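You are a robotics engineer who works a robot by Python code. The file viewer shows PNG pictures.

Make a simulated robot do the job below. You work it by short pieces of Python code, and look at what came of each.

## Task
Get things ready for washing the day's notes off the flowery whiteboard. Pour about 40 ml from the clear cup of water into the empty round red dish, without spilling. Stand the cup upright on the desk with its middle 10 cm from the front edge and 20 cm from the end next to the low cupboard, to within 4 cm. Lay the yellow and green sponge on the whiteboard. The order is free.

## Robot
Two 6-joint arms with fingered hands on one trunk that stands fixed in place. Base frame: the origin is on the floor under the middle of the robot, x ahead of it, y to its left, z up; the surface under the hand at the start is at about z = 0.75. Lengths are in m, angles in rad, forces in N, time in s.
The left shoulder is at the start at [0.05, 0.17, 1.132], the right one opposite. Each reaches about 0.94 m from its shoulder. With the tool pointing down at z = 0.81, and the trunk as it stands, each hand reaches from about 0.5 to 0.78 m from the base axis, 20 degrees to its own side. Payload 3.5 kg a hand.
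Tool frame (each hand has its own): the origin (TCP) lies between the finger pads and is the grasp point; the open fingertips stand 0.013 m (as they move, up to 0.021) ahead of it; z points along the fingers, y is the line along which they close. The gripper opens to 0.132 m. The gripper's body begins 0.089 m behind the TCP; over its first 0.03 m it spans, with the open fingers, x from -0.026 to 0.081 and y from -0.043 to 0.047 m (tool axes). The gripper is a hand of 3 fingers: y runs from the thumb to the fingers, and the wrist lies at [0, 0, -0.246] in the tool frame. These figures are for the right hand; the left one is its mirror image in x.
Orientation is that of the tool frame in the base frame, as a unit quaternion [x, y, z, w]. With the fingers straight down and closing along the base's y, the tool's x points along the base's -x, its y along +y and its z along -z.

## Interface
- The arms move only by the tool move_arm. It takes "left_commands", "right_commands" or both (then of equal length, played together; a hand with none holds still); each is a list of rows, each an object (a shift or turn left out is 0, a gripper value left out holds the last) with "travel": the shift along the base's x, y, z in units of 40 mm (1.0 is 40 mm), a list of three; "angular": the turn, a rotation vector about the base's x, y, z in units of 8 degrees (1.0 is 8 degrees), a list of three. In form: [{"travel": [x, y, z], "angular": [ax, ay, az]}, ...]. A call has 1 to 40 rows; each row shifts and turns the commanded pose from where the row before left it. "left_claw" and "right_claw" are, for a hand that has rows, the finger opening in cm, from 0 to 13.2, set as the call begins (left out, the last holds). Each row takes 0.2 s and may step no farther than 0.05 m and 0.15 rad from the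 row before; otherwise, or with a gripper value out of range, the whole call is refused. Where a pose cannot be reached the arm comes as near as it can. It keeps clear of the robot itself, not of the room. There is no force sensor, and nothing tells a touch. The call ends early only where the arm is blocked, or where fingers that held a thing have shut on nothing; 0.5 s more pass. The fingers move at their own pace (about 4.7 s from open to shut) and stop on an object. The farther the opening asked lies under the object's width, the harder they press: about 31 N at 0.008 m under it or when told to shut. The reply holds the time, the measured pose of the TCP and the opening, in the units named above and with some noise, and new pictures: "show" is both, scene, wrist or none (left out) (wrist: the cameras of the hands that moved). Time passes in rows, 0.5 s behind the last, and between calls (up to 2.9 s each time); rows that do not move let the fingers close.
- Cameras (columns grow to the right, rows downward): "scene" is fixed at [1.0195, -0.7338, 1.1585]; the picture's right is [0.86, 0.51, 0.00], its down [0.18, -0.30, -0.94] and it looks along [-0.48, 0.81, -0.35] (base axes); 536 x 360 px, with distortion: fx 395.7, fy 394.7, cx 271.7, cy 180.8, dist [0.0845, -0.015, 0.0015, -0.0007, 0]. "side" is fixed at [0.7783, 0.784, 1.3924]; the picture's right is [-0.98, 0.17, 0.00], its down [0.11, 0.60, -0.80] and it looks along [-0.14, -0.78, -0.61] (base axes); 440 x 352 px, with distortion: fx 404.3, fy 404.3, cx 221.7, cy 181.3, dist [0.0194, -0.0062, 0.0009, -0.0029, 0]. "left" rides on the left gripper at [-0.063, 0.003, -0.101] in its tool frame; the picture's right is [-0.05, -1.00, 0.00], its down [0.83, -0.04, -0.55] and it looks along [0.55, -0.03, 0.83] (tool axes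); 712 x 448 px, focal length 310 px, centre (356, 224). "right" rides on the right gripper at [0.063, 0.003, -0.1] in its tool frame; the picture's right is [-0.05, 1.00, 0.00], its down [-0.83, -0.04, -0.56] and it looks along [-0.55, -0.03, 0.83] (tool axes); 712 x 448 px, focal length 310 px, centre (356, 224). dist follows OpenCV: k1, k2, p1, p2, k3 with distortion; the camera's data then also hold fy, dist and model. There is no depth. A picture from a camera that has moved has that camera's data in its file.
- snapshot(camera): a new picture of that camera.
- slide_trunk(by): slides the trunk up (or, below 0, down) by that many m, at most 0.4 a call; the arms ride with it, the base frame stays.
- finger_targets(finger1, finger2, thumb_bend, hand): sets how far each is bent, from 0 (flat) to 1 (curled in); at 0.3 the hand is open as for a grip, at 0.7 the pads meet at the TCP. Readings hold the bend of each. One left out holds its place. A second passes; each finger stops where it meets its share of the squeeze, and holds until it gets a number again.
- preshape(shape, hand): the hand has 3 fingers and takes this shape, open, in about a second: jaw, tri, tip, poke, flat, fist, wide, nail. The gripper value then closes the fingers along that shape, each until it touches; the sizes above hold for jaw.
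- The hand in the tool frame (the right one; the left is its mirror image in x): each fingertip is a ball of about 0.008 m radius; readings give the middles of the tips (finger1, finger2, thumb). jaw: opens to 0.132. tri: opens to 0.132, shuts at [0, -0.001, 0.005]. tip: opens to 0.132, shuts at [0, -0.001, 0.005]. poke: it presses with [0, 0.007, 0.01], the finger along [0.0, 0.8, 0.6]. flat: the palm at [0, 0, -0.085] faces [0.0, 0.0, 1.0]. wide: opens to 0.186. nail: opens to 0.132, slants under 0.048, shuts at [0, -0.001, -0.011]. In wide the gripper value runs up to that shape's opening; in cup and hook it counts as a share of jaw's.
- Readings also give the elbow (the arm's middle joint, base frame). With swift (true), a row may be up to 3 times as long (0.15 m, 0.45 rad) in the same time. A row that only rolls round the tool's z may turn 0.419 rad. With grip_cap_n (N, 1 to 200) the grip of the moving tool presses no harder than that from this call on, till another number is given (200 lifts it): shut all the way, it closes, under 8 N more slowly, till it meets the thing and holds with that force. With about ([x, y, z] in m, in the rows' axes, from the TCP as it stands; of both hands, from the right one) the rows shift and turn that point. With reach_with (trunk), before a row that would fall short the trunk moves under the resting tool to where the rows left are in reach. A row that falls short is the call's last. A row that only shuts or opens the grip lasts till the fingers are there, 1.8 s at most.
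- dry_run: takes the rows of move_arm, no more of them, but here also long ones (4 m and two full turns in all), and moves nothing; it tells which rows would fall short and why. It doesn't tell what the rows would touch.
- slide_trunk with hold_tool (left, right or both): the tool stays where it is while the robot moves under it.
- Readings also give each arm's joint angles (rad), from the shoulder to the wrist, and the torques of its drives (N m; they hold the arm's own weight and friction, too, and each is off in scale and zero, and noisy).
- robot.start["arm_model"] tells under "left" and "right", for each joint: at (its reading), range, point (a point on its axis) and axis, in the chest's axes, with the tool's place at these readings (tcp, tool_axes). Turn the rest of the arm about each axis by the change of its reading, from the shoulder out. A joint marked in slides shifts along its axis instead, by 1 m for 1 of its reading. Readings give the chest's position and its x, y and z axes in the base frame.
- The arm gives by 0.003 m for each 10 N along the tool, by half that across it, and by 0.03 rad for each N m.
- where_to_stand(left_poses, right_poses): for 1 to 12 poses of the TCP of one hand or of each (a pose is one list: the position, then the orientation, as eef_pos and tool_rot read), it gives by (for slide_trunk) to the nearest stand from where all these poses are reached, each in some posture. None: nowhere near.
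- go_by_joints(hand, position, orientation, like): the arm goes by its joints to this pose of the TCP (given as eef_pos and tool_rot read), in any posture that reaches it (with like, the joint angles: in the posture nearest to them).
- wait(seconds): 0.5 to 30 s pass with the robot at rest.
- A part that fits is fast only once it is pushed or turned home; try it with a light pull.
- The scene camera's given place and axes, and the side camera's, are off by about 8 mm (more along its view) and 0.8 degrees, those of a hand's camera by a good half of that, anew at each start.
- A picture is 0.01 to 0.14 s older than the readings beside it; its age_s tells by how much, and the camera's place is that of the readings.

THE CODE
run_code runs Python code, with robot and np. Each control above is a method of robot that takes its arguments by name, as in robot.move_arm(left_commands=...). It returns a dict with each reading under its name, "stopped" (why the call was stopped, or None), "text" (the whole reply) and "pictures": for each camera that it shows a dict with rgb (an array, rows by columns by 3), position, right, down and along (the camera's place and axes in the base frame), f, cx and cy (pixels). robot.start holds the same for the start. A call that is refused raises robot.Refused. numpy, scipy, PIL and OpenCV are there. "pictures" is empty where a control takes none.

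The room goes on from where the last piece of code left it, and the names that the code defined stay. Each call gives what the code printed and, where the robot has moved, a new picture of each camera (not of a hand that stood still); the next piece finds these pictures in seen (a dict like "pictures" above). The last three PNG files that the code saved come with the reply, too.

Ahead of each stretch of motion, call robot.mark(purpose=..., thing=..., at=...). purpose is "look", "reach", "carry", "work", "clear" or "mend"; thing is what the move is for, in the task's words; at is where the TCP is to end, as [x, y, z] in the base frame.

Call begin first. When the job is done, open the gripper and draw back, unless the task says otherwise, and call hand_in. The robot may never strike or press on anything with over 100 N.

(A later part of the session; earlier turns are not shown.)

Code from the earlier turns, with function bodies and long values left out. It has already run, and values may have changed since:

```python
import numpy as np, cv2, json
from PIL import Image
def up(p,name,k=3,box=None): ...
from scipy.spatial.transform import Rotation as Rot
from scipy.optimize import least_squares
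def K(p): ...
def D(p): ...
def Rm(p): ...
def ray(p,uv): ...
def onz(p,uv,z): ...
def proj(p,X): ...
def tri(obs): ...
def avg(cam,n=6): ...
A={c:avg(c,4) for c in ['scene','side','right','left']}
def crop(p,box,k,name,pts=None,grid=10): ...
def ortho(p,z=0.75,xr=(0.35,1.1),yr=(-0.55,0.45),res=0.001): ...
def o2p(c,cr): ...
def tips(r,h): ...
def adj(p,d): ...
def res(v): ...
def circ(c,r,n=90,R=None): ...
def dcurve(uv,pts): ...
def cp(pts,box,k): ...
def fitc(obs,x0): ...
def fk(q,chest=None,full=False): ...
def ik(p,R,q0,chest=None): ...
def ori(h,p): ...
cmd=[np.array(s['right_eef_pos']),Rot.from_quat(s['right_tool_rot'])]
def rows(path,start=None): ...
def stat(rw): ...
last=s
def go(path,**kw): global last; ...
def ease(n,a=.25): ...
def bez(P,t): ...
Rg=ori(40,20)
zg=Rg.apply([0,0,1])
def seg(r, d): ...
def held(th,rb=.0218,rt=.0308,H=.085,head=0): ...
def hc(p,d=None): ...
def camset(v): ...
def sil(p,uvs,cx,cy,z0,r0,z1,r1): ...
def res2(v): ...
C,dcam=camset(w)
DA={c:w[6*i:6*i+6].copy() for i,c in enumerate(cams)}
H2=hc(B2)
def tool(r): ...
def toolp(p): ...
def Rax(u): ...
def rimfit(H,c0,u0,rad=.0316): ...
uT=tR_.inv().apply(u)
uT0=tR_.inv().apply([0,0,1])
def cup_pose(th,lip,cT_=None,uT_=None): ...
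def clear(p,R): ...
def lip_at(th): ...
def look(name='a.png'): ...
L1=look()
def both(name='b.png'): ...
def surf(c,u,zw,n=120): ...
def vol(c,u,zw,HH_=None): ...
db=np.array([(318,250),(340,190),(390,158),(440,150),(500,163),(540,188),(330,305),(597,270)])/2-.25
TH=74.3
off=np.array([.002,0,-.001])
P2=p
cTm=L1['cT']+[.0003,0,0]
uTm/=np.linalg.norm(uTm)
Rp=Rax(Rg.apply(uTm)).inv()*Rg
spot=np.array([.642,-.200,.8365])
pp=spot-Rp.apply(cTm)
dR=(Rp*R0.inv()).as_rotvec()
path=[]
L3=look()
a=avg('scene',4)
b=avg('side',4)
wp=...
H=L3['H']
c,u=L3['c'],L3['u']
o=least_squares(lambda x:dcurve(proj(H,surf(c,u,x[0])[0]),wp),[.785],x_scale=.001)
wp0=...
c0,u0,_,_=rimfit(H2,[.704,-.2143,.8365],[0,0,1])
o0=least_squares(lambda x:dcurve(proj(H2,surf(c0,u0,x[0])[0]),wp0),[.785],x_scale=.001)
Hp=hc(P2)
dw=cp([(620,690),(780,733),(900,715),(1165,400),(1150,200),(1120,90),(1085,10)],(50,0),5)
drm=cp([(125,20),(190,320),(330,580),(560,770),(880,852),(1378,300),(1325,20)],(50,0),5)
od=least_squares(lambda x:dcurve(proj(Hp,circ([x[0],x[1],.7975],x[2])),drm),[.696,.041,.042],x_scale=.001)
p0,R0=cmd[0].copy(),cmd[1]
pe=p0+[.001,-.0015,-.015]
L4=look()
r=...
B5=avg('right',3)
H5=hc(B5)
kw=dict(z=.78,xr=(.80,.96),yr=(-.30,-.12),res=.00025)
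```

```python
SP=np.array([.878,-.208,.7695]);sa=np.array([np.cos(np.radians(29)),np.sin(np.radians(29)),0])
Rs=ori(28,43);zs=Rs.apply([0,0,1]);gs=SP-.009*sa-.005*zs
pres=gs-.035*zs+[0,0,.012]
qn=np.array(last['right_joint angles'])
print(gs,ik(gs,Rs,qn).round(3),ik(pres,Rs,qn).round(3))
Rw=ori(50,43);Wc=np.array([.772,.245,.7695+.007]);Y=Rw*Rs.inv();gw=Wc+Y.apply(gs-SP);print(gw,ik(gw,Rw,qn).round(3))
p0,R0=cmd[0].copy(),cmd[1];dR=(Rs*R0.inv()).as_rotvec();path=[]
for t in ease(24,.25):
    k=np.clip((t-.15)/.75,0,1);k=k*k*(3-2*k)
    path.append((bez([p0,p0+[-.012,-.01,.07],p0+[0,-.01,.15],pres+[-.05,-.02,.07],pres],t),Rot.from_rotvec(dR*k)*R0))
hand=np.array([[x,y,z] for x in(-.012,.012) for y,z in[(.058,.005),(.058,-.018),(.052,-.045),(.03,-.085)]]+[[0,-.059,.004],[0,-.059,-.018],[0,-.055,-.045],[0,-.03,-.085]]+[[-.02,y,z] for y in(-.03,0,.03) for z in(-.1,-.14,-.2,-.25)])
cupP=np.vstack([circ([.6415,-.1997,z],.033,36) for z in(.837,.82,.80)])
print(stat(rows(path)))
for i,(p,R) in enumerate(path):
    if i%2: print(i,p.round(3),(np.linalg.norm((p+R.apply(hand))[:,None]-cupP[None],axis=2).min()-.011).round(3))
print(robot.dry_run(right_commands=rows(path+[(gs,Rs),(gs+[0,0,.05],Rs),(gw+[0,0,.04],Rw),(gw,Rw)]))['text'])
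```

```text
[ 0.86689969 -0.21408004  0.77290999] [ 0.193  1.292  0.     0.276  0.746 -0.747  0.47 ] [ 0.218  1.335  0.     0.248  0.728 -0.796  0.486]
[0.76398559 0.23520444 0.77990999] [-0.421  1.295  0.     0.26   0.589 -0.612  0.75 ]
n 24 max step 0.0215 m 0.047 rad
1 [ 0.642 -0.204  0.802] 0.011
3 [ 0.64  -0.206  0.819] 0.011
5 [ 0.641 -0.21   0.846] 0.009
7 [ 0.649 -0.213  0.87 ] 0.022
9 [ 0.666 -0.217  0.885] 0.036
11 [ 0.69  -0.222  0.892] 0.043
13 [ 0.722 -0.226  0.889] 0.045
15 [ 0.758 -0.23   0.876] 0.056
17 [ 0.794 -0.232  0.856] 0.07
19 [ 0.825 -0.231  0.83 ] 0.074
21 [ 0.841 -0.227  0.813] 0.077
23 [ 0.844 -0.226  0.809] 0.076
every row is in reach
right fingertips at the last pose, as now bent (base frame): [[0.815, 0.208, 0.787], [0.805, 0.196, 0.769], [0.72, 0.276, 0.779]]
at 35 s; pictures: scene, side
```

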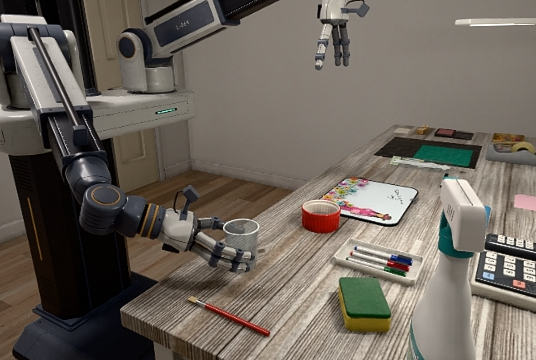

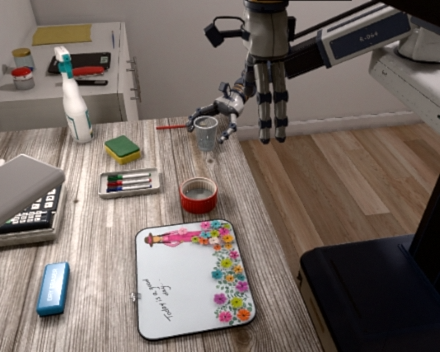

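```python
Rs=ori(28,42);zs=Rs.apply([0,0,1]);gs=SP-.009*sa-.005*zs
pres=gs-.035*zs+[0,0,.012]
p0,R0=cmd[0].copy(),cmd[1];dR=(Rs*R0.inv()).as_rotvec();path=[]
for t in ease(24,.25):
    k=np.clip((t-.15)/.75,0,1);k=k*k*(3-2*k)
    path.append((bez([p0,p0+[-.016,-.008,.07],p0+[-.005,0,.15],pres+[-.05,-.02,.07],pres],t),Rot.from_rotvec(dR*k)*R0))
print(min((np.linalg.norm((p+R.apply(hand))[:,None]-cupP[None],axis=2).min()-.011) for p,R in path))
robot.mark(purpose="reach",thing="yellow and green sponge",at=gs.tolist())
r=go(path,right_claw=12.2)
B6=avg('right',3);H6=hc(B6)
sb=np.array([-sa[1],sa[0],0])
def rect(c,z,a=sa,l=.046,w_=.0315):
    b=np.array([-a[1],a[0],0]);c=np.array([c[0],c[1],z]);k=[c+a*w_*i+b*l*j for i,j in[(1,1),(1,-1),(-1,-1),(-1,1),(1,1)]]
    return np.vstack([np.linspace(p,q,25) for p,q in zip(k[:-1],k[1:])])
crop(H6,(150,40,580,320),4,'a.png',np.vstack([proj(H6,rect(SP,.782)),proj(H6,rect(SP,.751,l=.047,w_=.0325))]),20)
```

```text
0.011463818556804988
stopped None t 40.4 pos [0.8436, -0.226, 0.8108] err mm [-0.3  0.3  2.5] deg [0.31 0.13 0.28]
 w 0.1216 tips [[0.0116, 0.0693, 0.0056], [-0.0123, 0.0689, 0.0049], [0.0001, -0.0695, 0.0046]] bend [0.33, 0.33, 0.34] q [0.223, 1.333, 0.0, 0.246, 0.757, -0.794, 0.463] chest [0.0025, -0.0001, 1.1319]
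at 40 s; pictures: scene, right, side, a.png
```

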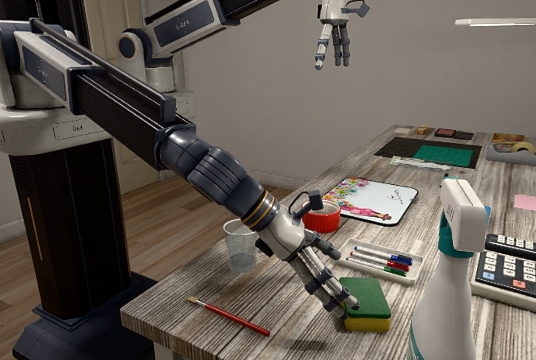

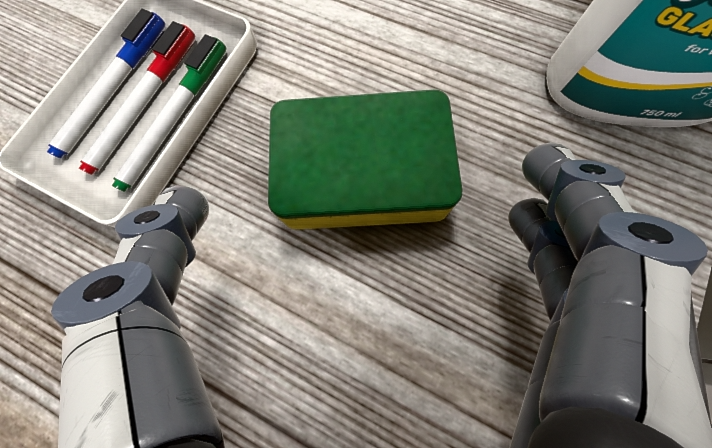

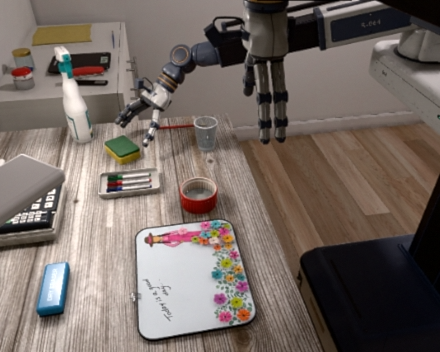

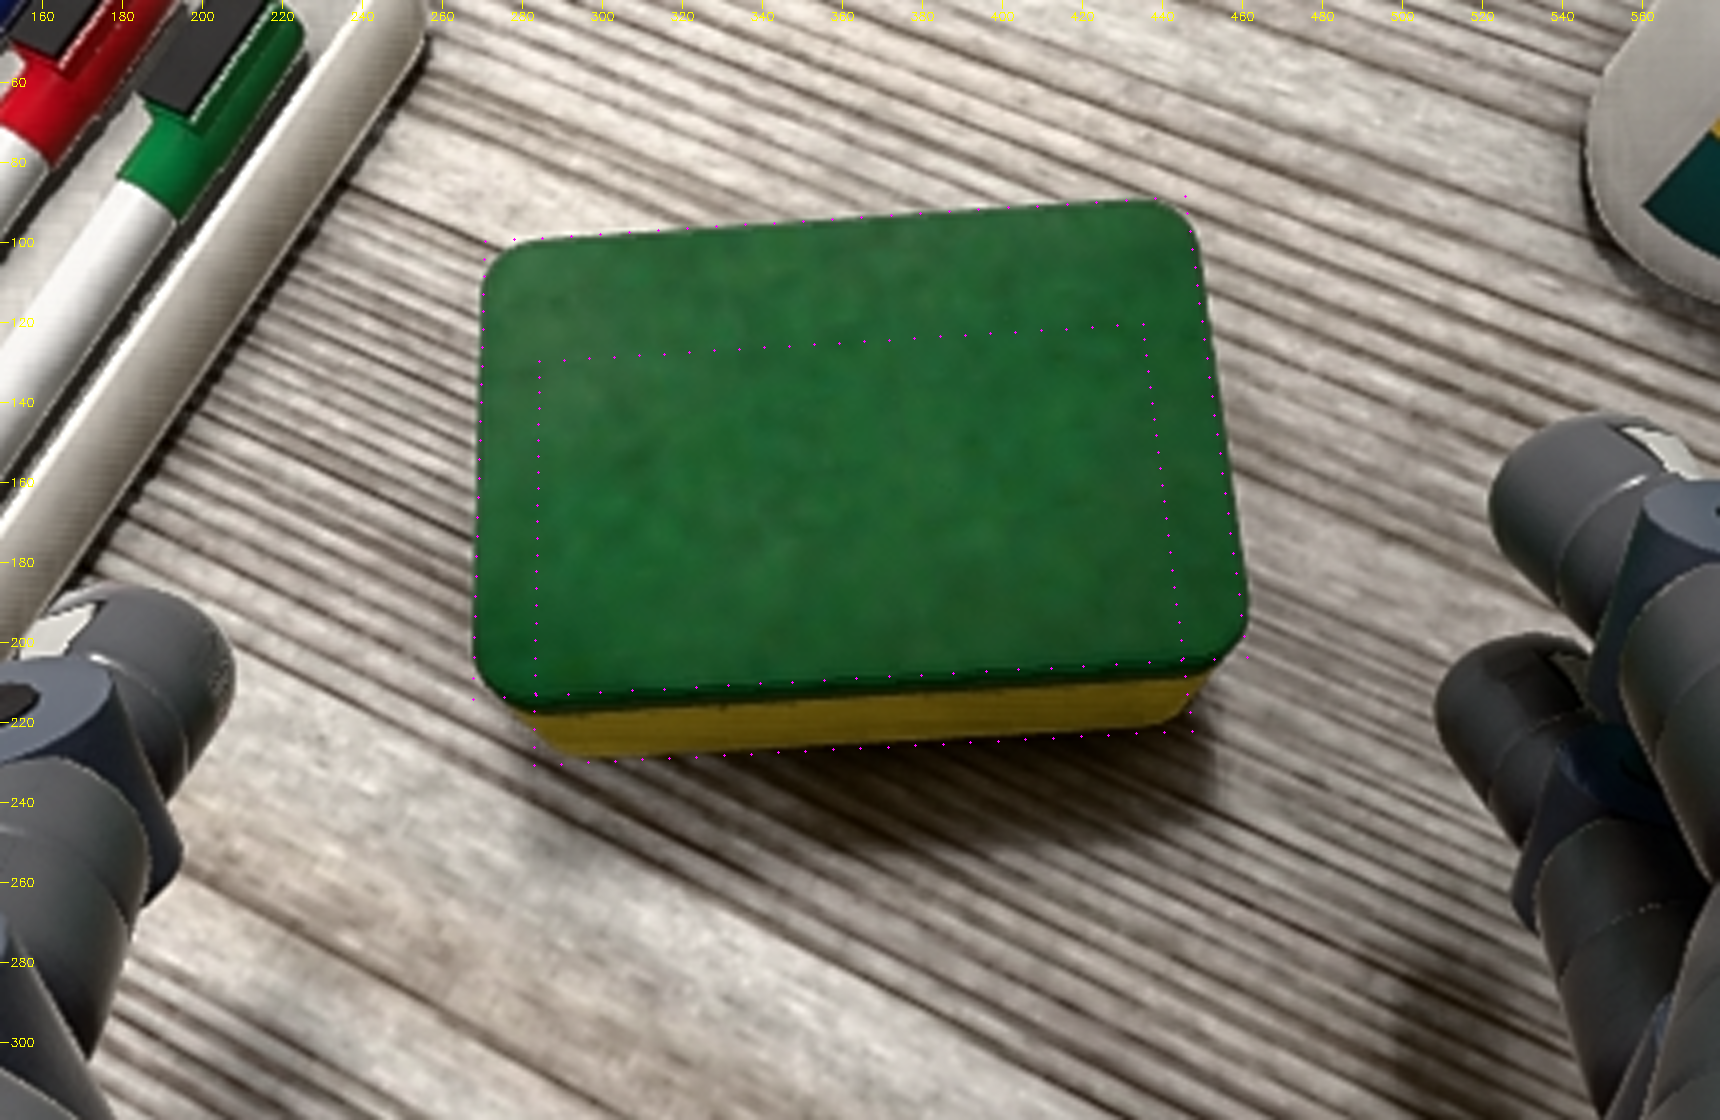

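```python
gs2=gs+[0,0,-.0018];p0=cmd[0].copy()
r=go([(p0+(gs2-p0)*t,Rs) for t in ease(6,.35)],right_claw=11.6)
print(tips(r,'right').round(4))
if r['stopped'] is None and np.linalg.norm(np.array(r['right_eef_pos'])-gs)<.005:
    r=go([(gs2,Rs)]*2,right_claw=0,grip_cap_n=6)
rS=r;print(tips(r,'right').round(4))
B7=avg('right',3);H7=hc(B7)
crop(H7,(130,60,600,340),3,'a.png',np.vstack([proj(H7,rect(SP,.782))]),20)
crop(avg('scene',3),(300,240,420,350),8,'b.png')
Image.fromarray(ortho(C['side'],z=.758,xr=(.6,.9),yr=(.08,.42),res=.0004)).save('c.png')
```

```text
stopped None t 41.9 pos [0.8667, -0.2135, 0.7727] err mm [-0.1  0.6  1.7] deg [0.28 0.01 0.12]
 w 0.1148 tips [[0.0115, 0.0663, 0.005], [-0.0125, 0.0656, 0.0044], [0.0004, -0.0664, 0.0044]] bend [0.35, 0.35, 0.36] q [0.197, 1.288, 0.0, 0.274, 0.778, -0.744, 0.442] chest [0.0026, -0.0001, 1.1319]
[[ 0.908  -0.2666  0.7776]
 [ 0.8931 -0.2737  0.7602]
 [ 0.8385 -0.1533  0.7704]]
stopped None t 45.2 pos [0.8665, -0.2133, 0.7729] err mm [-0.3  0.8  1.9] deg [0.28 0.01 0.12]
 w 0.0699 tips [[0.0119, 0.0397, 0.0048], [-0.0118, 0.0431, 0.0044], [-0.0001, -0.046, 0.0037]] bend [0.5, 0.49, 0.48] q [0.197, 1.288, 0.0, 0.274, 0.78, -0.744, 0.442] chest [0.0024, 0.0, 1.1319]
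[[ 0.8954 -0.2429  0.7784]
 [ 0.8827 -0.2534  0.761 ]
 [ 0.8472 -0.1715  0.7706]]
at 45 s; pictures: scene, right, side, a.png, b.png, c.png
```

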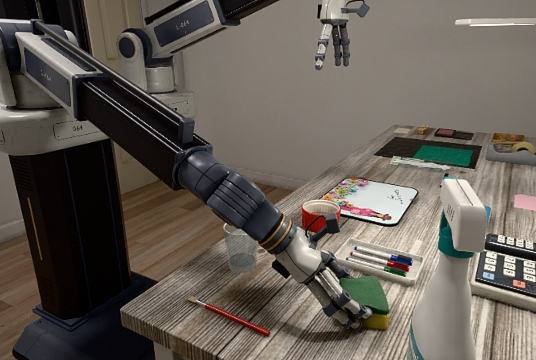

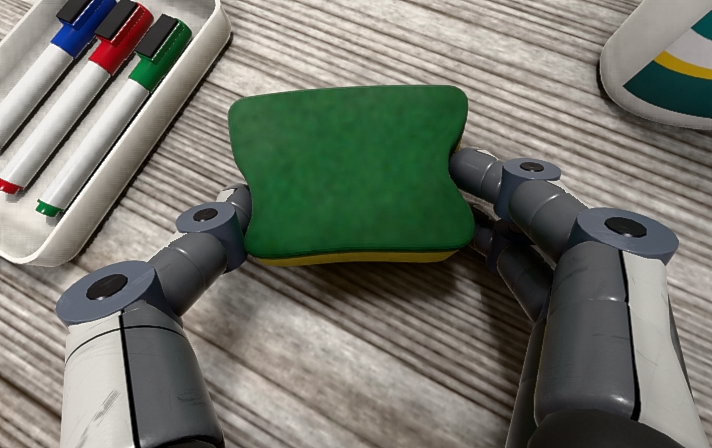

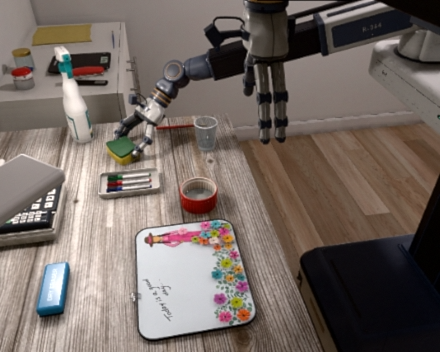

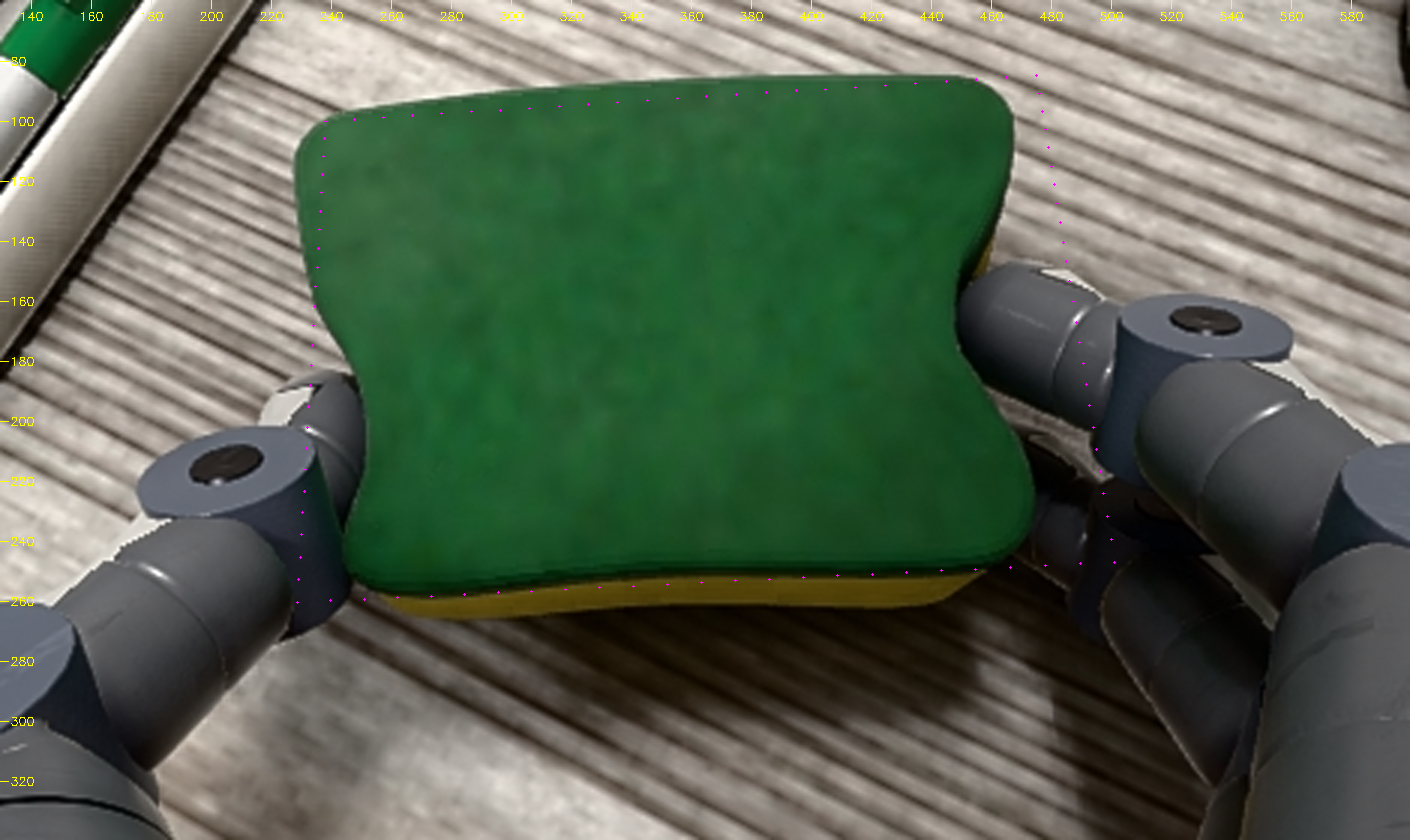

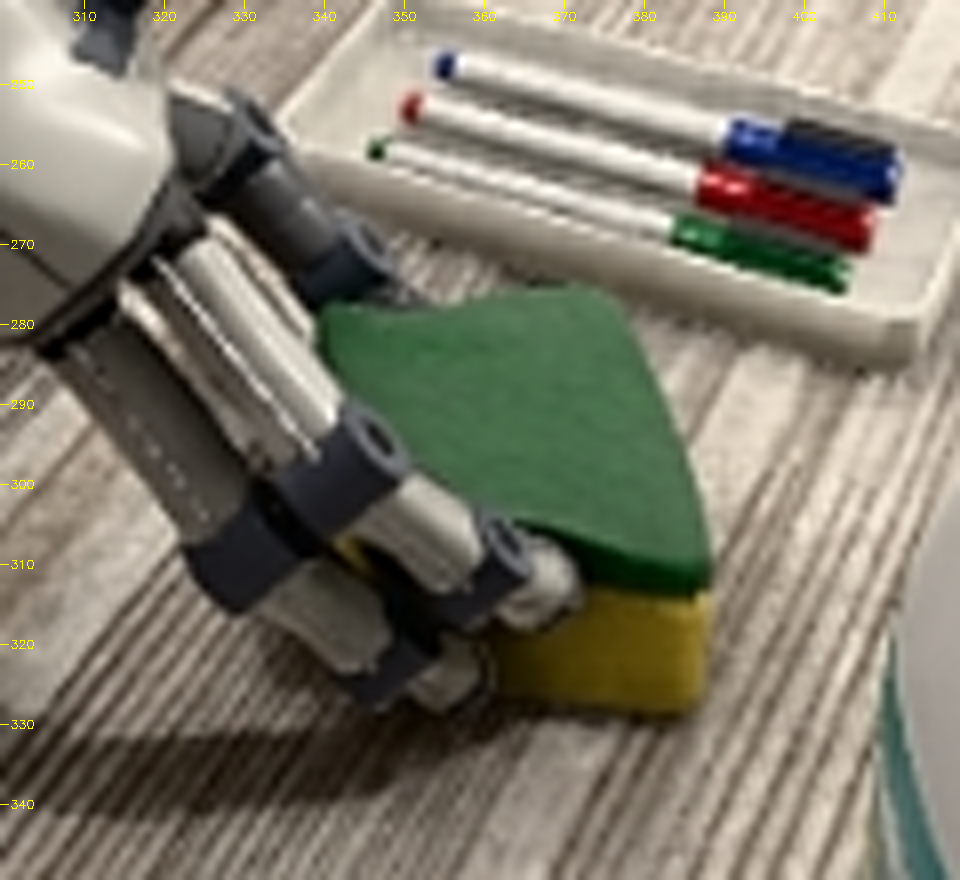

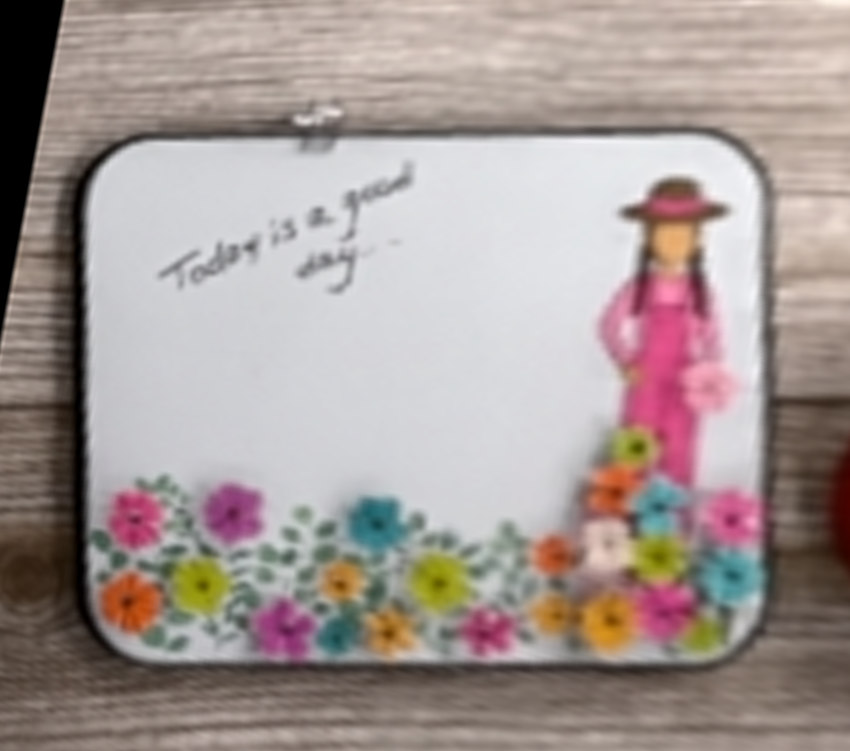

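```python
Rw=ori(48,42);Wc=np.array([.773,.250,.7695+.007]);Y=Rw*Rs.inv();gw=Wc+Y.apply(gs2-SP)
pe=gw+[0,0,.014];p0=cmd[0].copy();dR=Y.as_rotvec();path=[]
for t in ease(26,.28):
    k=np.clip((t-.1)/.75,0,1);k=k*k*(3-2*k)
    path.append((bez([p0,p0+[-.005,0,.09],(p0+pe)/2+[0,0,.07],pe+[0,-.01,.05],pe],t),Rot.from_rotvec(dR*k)*Rs))
print(stat(rows(path)))
tl=tips(last,'left')
dm=[]
for p,R in path:
    wr=p-.246*R.apply([0,0,1]);arm=np.vstack([np.linspace([.05,-.17,1.133],wr,30),np.linspace(wr,p,15)]);dm.append(np.linalg.norm(arm[:,None]-tl[None],axis=2).min())
print('left hand gap',min(dm),[(round(p[1],3),round(p[2]-gs2[2],3)) for p,R in path[::2]])
assert min(dm)>.11
robot.mark(purpose="carry",thing="yellow and green sponge",at=gw.tolist())
r=go(path)
B8=avg('right',3);H8=hc(B8);up(B8,'a.png',2)
a=avg('scene',3);b=avg('side',3)
crop(a,(310,140,430,235),10,'b.png');crop(b,(125,200,270,345),8,'c.png')
```

```text
n 26 max step 0.0351 m 0.036 rad
left hand gap 0.1481363288424955 [(np.float64(-0.214), np.float64(0.001)), (np.float64(-0.213), np.float64(0.01)), (np.float64(-0.202), np.float64(0.03)), (np.float64(-0.17), np.float64(0.05)), (np.float64(-0.119), np.float64(0.063)), (np.float64(-0.057), np.float64(0.07)), (np.float64(0.011), np.float64(0.072)), (np.float64(0.078), np.float64(0.069)), (np.float64(0.141), np.float64(0.062)), (np.float64(0.192), np.float64(0.052)), (np.float64(0.226), np.float64(0.038)), (np.float64(0.238), np.float64(0.027)), (np.float64(0.24), np.float64(0.021))]
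stopped None t 50.7 pos [0.7647, 0.2413, 0.7938] err mm [0.1 0.9 1.8] deg [-0.08  0.1  -0.36]
 w 0.0546 tips [[0.0123, 0.0309, 0.0044], [-0.0125, 0.0366, 0.0048], [-0.0001, -0.0384, 0.0045]] bend [0.56, 0.53, 0.52] q [-0.436, 1.312, 0.0, 0.253, 0.541, -0.588, 0.833] chest [0.0014, 0.0005, 1.1325]
at 51 s; pictures: scene, right, side, a.png, b.png, c.png
```

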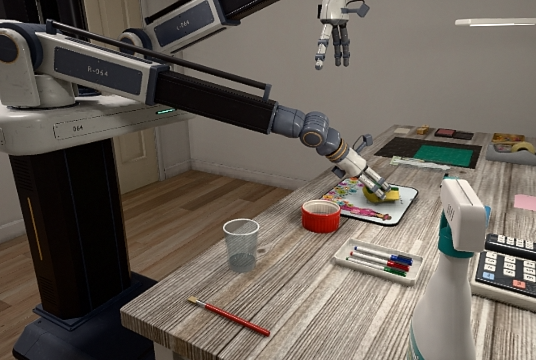

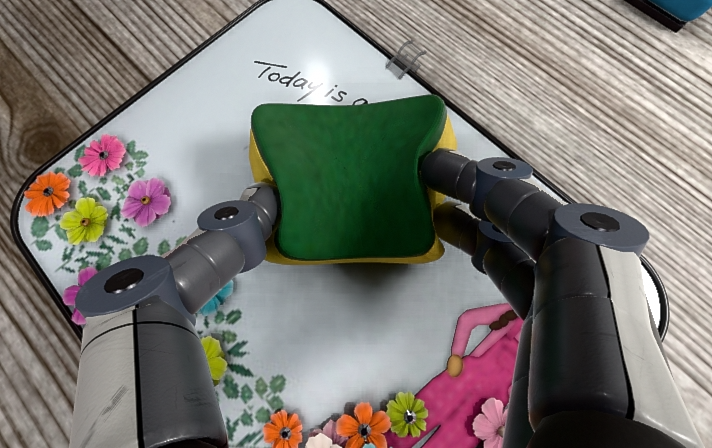

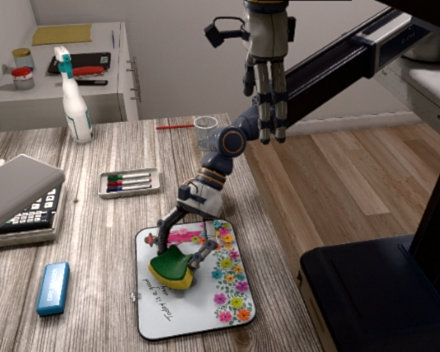

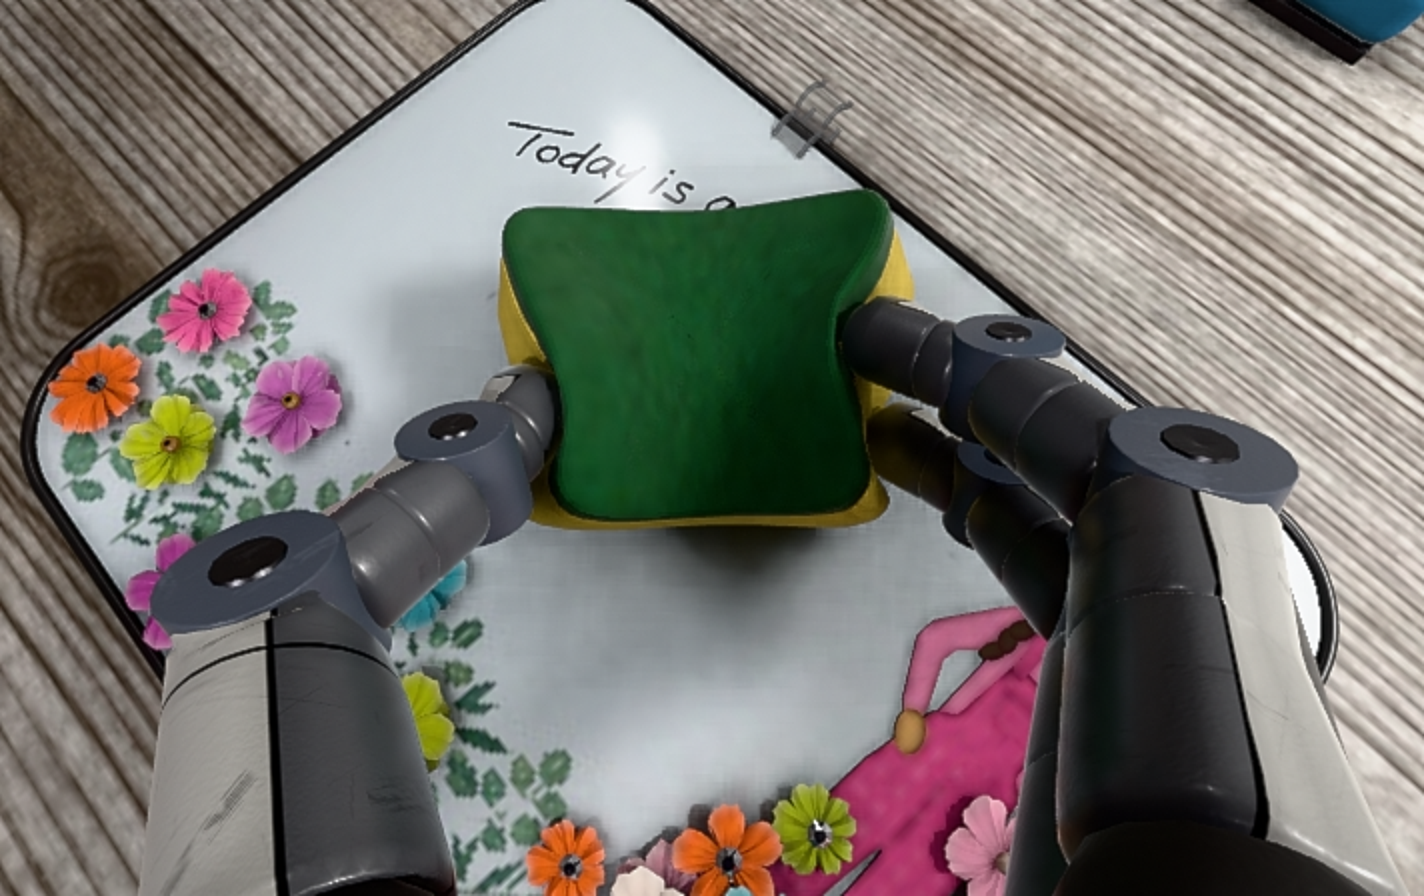

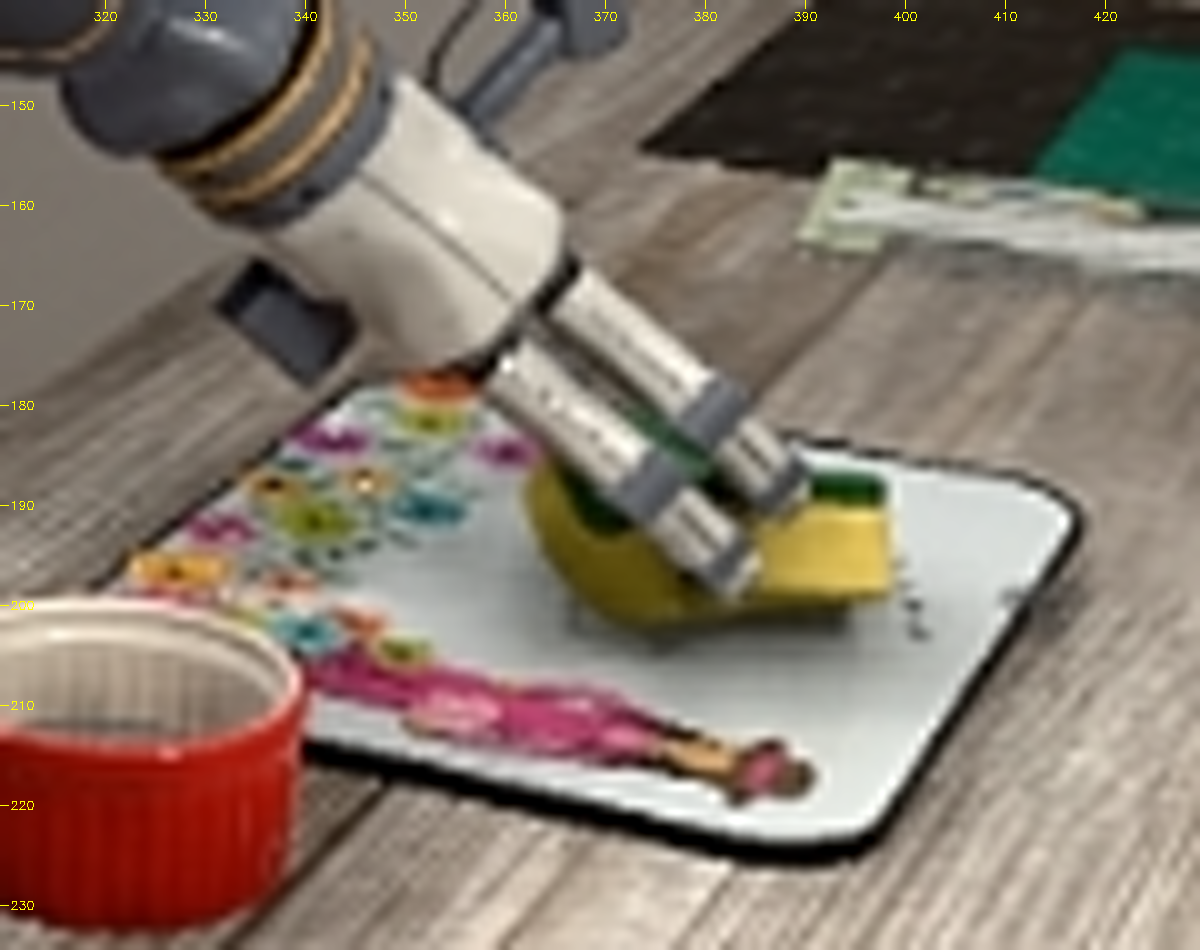

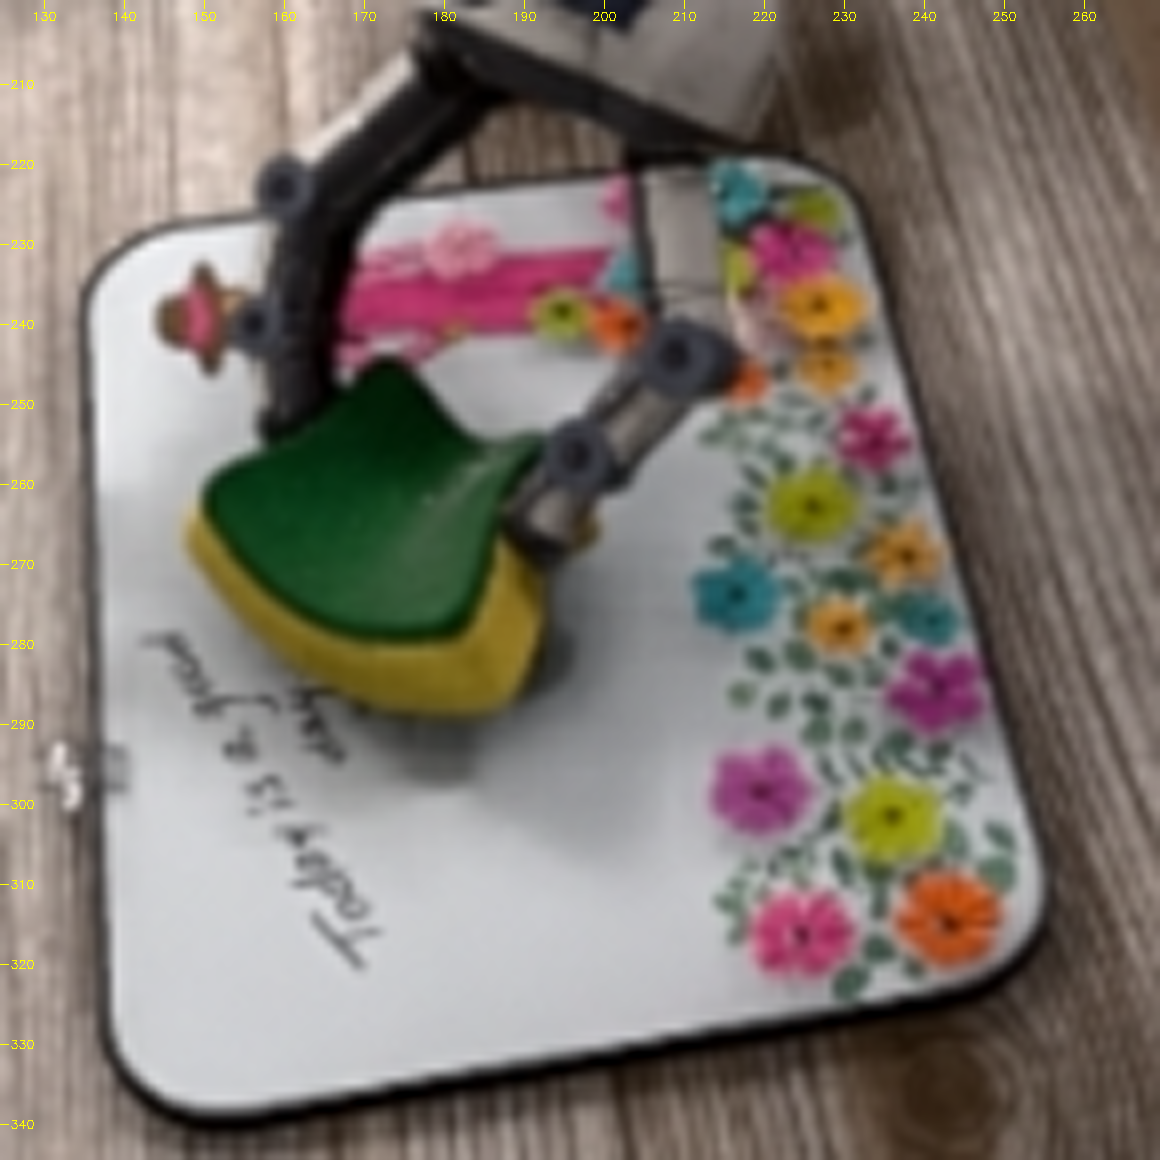

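```python
p0=cmd[0].copy()
r=go([(p0+[0,0,-.011*t],Rw) for t in[.25,.55,.8,.93,1,1,1,1,1]],right_claw=12.4)
B9=avg('right',3);up(B9,'a.png',2)
a=avg('scene',3);b=avg('side',3)
Image.fromarray(np.hstack([crop(a,(310,130,430,250),6,None),crop(b,(125,200,269,344),5,None)])).save('b.png')
```

```text
stopped None t 52.6 pos [0.7629, 0.2417, 0.7837] err mm [-1.7  1.3  2.7] deg [-0.24  0.2  -0.42]
 w 0.1242 tips [[0.0117, 0.0706, 0.0056], [-0.0117, 0.0701, 0.0054], [0.0008, -0.0705, 0.0043]] bend [0.32, 0.33, 0.32] q [-0.438, 1.299, 0.0, 0.257, 0.552, -0.574, 0.82] chest [0.0014, 0.0005, 1.1324]
at 53 s; pictures: scene, right, side, a.png, b.png
```

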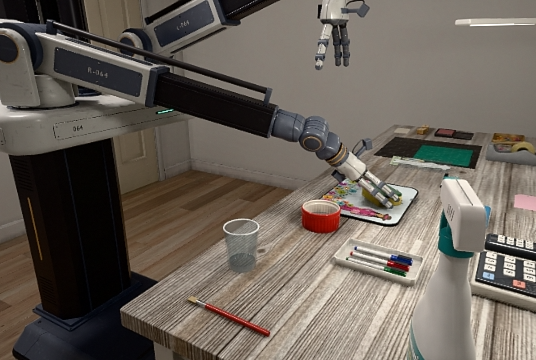

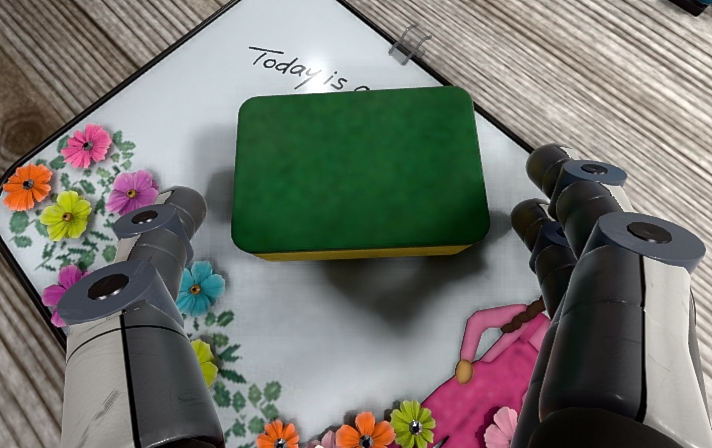

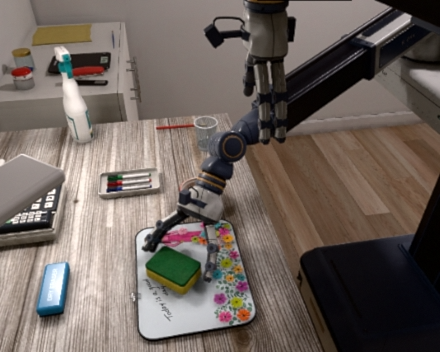

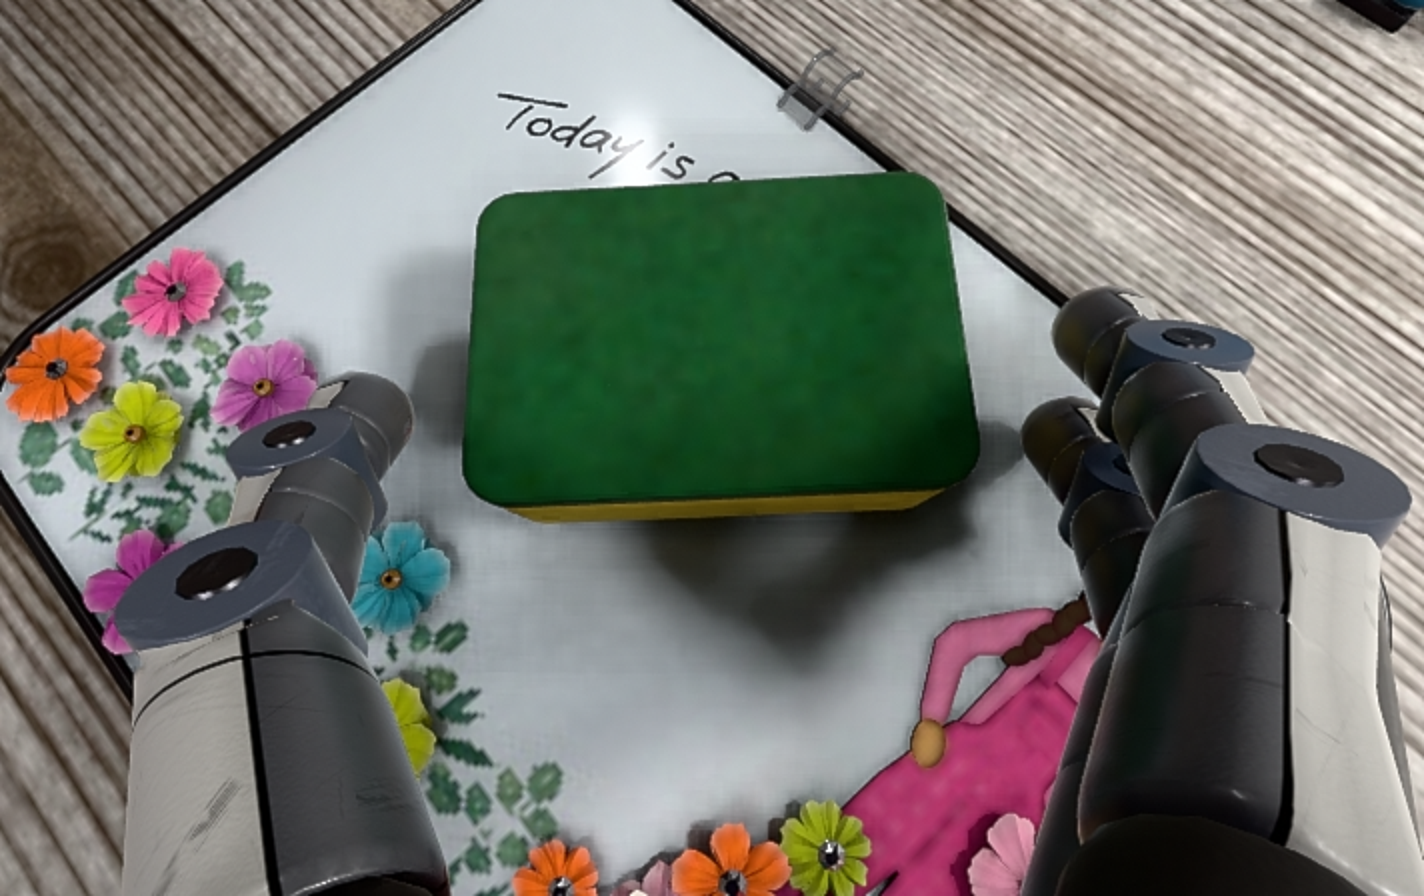

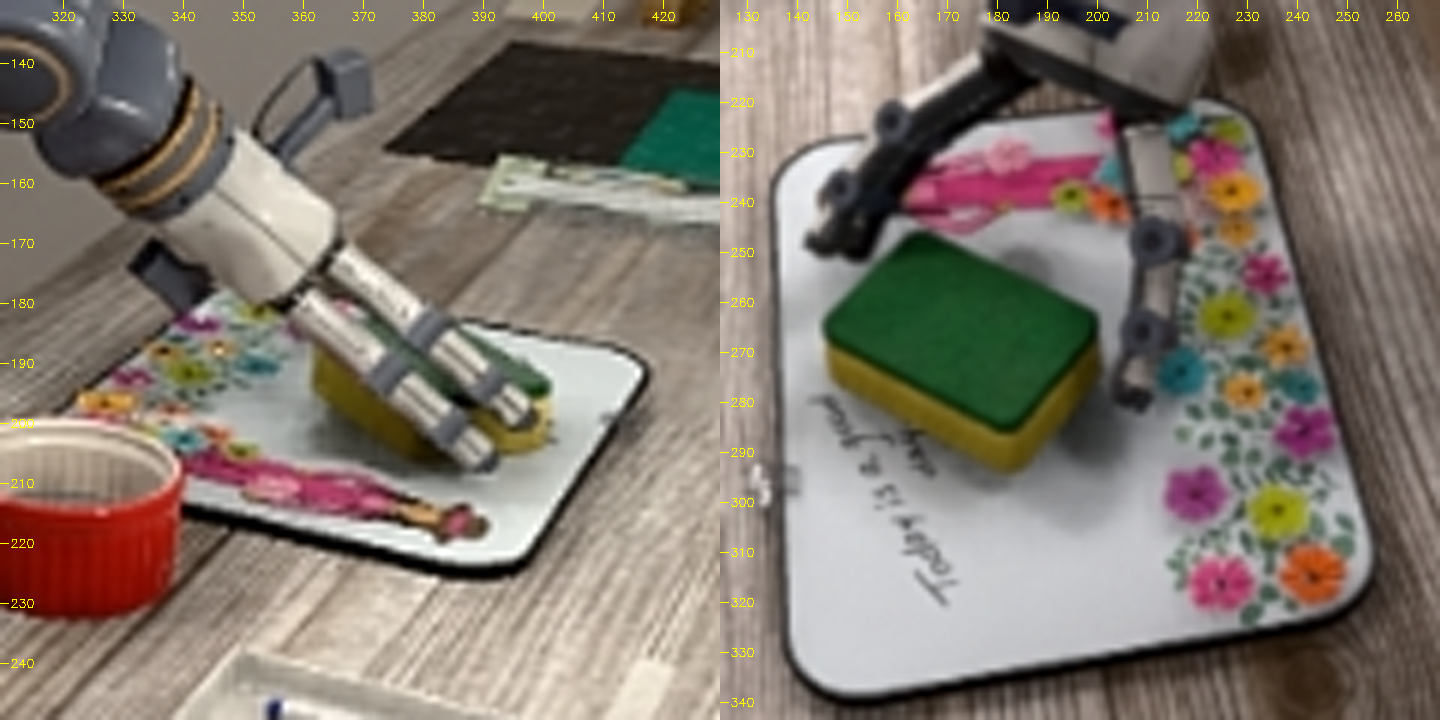

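```python
p0=cmd[0].copy();pe=np.array([.70,.04,.95])
path=[(bez([p0,p0+[-.02,-.022,.06],pe+[.02,.08,-.04],pe],t),Rw) for t in ease(14,.3)]
dm=[]
for p,R in path:
    wr=p-.246*R.apply([0,0,1]);arm=np.vstack([np.linspace([.05,-.17,1.133],wr,30),np.linspace(wr,p,15),p+R.apply([.075,0,-.115])]);dm.append(np.linalg.norm(arm[:,None]-tl[None],axis=2).min())
print(stat(rows(path)),min(dm));assert min(dm)>.11
robot.mark(purpose="clear",thing="yellow and green sponge",at=pe.tolist())
r=go(path,right_claw=13.2)
E={c:avg(c,4) for c in['scene','side','right','left']}
up(E['right'],'a.png',2)
Es=adj(E['scene'],DA['scene']);Ed=adj(E['side'],DA['side'])
tgt=circ([.642,-.200,.836],.0316,30)
Image.fromarray(np.hstack([crop(Es,(200,165,430,290),4,None,proj(Es,tgt),0),crop(Ed,(140,100,265,225),4,None,proj(Ed,tgt),0)])).save('b.png')
Image.fromarray(np.vstack([crop(A['left'],(400,0,712,150),4,None,None,0),crop(E['left'],(400,0,712,150),4,None,None,0)])).save('c.png')
```

```text
n 14 max step 0.0294 m 0.000 rad 0.12582576693057737
stopped None t 55.7 pos [0.6982, 0.0401, 0.9528] err mm [-1.8  0.1  2.8] deg [-0.08  0.1  -0.36]
 w 0.1315 tips [[0.0122, 0.0745, 0.0053], [-0.0117, 0.0743, 0.0049], [-0.0001, -0.0751, 0.0038]] bend [0.3, 0.3, 0.3] q [-0.143, 1.545, 0.0, 0.11, 0.623, -0.942, 0.663] chest [0.0013, 0.0002, 1.1324]
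at 56 s; pictures: scene, right, side, a.png, b.png, c.png
```

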